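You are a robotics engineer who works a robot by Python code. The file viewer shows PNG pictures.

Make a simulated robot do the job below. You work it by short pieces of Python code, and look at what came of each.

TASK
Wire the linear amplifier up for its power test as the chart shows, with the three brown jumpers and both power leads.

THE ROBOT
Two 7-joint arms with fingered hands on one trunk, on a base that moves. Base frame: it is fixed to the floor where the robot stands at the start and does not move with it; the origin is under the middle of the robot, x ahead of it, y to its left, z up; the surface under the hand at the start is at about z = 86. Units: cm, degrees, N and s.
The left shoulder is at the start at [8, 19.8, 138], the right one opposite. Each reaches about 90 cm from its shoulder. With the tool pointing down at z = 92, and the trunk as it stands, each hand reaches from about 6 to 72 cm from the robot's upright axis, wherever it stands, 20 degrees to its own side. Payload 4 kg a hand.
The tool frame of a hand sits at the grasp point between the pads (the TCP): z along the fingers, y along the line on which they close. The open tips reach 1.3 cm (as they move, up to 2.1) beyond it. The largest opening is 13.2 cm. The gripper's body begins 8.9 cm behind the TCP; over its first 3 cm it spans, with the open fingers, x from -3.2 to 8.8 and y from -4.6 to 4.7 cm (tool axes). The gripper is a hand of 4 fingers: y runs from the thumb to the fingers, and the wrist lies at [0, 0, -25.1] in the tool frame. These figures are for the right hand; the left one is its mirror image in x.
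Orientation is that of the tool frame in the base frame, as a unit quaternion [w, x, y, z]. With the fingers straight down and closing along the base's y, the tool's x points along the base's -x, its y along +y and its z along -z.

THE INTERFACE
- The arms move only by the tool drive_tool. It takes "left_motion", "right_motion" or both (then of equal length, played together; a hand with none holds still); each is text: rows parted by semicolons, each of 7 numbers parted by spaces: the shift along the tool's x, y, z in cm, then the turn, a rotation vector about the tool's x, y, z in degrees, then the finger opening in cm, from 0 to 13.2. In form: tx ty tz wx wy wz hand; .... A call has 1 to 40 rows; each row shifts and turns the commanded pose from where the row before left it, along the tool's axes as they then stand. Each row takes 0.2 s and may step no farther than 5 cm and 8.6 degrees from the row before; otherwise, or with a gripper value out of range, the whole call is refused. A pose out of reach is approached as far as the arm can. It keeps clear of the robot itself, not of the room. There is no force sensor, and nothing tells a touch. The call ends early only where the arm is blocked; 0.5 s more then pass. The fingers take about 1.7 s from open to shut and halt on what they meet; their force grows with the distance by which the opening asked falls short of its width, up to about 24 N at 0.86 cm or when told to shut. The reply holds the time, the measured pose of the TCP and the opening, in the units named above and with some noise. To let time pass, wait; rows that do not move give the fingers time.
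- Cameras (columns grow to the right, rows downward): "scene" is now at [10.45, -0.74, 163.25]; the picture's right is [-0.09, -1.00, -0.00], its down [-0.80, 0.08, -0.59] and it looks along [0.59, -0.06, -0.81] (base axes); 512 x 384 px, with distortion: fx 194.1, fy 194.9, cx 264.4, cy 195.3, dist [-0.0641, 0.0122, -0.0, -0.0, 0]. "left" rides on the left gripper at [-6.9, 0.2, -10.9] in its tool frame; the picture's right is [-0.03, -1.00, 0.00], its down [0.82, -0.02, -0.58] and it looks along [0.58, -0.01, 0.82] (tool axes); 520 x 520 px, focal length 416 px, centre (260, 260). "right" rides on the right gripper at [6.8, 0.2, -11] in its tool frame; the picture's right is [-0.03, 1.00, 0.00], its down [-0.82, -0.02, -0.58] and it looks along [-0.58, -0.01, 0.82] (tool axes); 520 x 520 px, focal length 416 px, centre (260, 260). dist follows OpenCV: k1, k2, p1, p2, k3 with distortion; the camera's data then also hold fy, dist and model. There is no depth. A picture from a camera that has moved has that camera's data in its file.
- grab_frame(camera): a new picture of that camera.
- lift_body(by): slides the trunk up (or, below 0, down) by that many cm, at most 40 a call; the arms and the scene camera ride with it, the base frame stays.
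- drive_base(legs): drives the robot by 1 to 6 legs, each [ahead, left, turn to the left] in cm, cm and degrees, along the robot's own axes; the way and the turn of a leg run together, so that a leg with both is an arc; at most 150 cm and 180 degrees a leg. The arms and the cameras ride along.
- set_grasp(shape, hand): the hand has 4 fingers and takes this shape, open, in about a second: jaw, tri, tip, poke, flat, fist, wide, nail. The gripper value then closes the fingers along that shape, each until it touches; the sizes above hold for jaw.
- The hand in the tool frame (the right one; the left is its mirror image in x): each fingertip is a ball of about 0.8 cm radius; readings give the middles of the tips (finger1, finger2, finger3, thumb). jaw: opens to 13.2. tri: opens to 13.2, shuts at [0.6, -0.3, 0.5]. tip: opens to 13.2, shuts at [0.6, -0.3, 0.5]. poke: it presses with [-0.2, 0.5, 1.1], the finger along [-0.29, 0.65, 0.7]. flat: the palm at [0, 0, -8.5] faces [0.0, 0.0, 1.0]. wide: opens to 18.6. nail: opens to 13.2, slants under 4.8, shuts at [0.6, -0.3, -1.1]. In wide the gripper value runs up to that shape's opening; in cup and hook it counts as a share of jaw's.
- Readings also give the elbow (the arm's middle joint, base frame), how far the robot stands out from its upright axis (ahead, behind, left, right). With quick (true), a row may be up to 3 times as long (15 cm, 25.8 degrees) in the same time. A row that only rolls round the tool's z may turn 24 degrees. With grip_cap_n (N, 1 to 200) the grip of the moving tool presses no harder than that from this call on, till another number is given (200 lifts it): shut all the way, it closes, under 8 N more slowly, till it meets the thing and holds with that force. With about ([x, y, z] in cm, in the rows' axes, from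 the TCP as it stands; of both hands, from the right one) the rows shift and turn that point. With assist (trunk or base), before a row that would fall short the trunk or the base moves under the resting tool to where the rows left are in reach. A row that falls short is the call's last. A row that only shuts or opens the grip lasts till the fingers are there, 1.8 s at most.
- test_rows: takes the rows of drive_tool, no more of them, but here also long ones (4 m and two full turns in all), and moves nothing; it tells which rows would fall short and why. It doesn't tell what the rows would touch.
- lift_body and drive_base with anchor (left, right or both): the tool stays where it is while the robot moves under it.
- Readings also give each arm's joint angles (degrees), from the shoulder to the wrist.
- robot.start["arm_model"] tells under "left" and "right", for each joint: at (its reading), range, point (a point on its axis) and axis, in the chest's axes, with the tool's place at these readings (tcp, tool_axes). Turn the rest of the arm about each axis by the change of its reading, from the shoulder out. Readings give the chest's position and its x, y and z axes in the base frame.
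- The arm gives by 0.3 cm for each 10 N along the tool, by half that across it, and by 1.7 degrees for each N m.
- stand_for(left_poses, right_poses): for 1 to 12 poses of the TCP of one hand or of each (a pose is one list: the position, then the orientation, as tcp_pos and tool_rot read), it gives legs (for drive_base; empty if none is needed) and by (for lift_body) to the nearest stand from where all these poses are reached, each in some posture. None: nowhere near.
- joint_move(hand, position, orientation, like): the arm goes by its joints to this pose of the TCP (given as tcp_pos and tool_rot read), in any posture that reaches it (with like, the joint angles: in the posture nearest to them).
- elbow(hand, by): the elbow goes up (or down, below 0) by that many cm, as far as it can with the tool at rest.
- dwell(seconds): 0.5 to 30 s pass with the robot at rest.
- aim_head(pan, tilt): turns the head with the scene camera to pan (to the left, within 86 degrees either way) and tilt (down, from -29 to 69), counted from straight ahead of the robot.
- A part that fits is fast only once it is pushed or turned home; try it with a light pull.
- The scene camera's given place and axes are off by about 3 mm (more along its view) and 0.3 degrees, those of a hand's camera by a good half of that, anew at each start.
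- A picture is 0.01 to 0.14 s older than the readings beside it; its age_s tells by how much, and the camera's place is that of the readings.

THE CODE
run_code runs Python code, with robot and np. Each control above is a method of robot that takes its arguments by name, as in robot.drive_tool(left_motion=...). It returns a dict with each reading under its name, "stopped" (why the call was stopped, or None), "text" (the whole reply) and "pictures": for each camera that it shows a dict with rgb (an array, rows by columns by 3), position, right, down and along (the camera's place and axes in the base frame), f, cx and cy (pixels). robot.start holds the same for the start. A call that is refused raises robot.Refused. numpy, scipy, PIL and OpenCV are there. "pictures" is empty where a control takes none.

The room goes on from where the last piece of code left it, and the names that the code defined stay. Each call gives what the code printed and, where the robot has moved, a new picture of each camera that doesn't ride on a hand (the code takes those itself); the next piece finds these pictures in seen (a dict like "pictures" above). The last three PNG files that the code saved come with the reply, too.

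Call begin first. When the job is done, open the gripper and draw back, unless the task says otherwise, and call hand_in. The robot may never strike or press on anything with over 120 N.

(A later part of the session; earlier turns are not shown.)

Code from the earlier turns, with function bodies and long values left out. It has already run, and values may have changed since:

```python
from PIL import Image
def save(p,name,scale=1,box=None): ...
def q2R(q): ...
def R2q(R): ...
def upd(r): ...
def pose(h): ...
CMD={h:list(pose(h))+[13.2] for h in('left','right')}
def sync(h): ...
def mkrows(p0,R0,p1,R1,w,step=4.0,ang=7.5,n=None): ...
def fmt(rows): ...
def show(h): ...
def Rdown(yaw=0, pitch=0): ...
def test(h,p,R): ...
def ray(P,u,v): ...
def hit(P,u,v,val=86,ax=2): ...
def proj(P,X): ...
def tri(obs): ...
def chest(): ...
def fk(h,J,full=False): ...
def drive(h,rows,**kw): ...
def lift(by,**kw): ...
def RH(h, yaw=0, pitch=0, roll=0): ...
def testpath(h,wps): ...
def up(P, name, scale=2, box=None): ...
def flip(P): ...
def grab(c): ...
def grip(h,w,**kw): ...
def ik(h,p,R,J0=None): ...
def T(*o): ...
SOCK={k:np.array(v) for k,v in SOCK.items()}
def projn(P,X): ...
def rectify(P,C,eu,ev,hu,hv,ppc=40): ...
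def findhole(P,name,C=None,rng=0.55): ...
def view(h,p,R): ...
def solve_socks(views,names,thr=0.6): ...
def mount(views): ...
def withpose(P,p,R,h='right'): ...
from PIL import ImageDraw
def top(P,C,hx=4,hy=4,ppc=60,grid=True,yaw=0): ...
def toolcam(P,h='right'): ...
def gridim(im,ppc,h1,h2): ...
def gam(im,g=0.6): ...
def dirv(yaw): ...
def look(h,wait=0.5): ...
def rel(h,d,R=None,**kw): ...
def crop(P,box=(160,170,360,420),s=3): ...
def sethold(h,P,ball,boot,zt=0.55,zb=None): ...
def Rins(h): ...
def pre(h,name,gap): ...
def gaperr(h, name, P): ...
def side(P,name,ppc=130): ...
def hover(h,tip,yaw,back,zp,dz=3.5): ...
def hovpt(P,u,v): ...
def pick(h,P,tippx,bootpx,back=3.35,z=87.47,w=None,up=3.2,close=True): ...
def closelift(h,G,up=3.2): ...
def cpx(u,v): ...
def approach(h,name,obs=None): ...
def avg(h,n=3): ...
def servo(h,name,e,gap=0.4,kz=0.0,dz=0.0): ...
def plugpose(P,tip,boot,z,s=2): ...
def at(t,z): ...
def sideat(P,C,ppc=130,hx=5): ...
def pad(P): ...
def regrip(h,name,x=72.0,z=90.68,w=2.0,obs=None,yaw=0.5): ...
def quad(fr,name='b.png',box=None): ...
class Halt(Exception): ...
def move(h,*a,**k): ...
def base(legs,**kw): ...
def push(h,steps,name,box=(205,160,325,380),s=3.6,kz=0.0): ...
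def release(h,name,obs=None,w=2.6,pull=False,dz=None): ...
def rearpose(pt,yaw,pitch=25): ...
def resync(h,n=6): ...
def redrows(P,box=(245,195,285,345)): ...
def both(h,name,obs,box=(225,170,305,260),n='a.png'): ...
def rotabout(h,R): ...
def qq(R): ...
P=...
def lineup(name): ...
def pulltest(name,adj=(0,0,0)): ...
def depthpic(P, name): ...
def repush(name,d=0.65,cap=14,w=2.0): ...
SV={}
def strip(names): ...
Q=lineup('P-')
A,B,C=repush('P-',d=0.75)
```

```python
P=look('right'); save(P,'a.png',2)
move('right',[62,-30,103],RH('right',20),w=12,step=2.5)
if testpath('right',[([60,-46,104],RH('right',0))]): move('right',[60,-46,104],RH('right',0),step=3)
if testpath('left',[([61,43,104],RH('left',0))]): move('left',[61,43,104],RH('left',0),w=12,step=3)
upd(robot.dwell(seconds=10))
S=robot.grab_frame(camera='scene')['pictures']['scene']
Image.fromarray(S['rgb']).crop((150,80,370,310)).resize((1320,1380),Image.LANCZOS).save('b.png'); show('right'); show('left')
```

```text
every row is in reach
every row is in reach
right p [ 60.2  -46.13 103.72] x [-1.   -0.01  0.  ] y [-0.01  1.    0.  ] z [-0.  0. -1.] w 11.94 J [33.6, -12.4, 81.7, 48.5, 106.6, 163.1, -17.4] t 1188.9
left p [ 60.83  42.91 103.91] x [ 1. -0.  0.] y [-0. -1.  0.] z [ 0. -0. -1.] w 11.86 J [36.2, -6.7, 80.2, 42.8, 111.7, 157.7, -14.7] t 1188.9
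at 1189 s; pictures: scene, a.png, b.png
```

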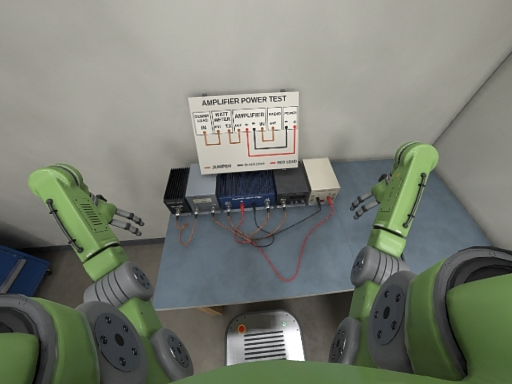

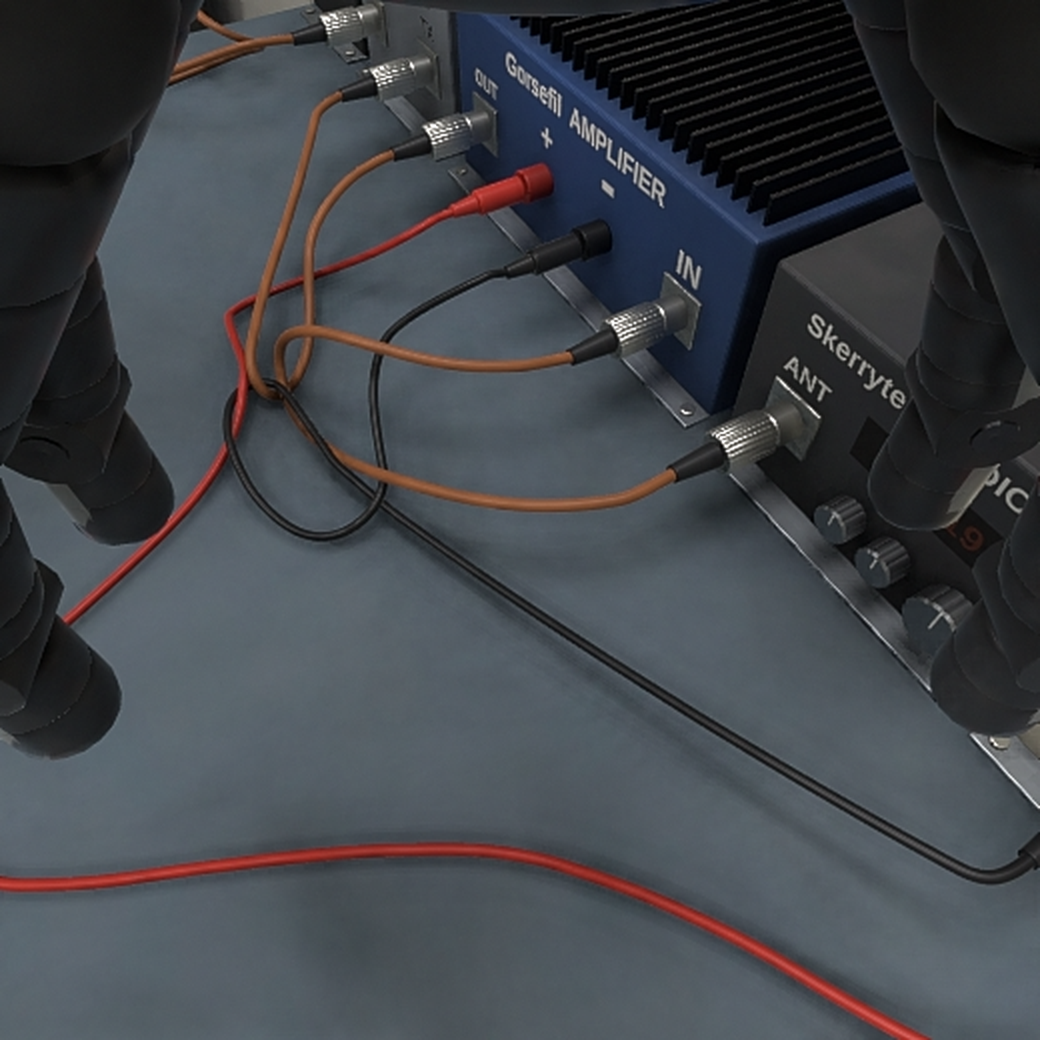

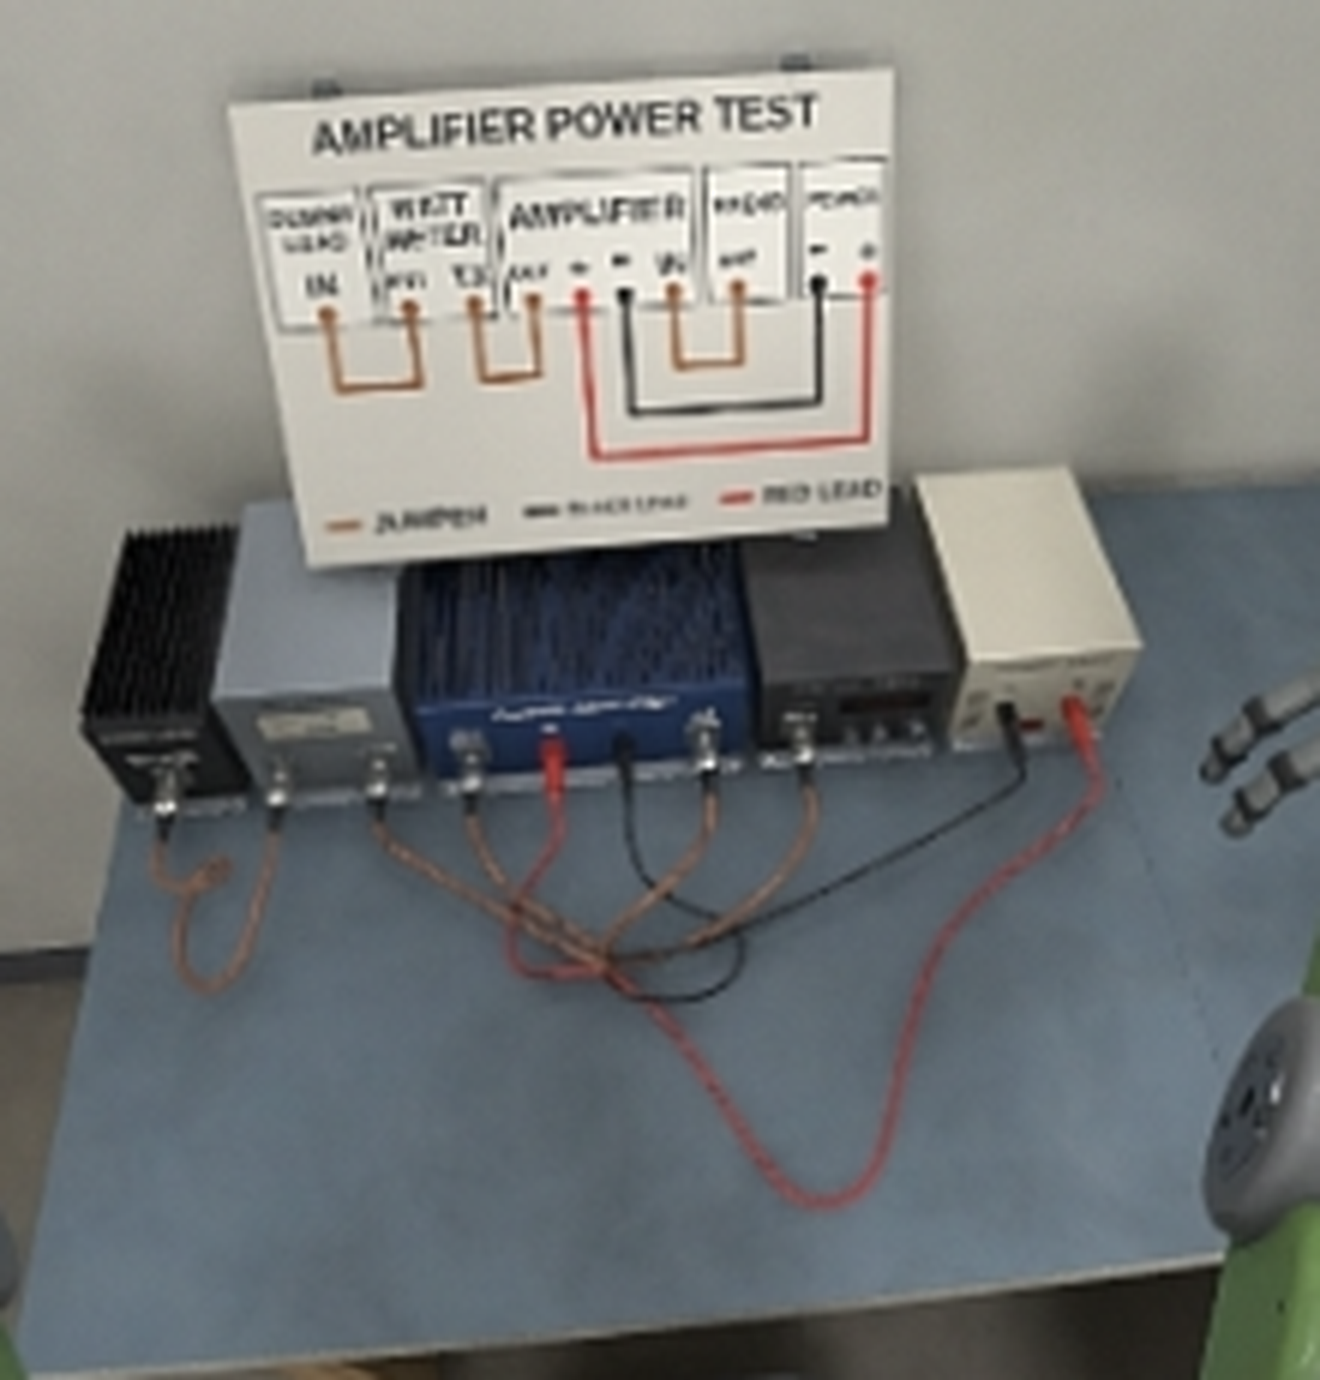

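Request:
hand_in()

```text
Handed in.
```

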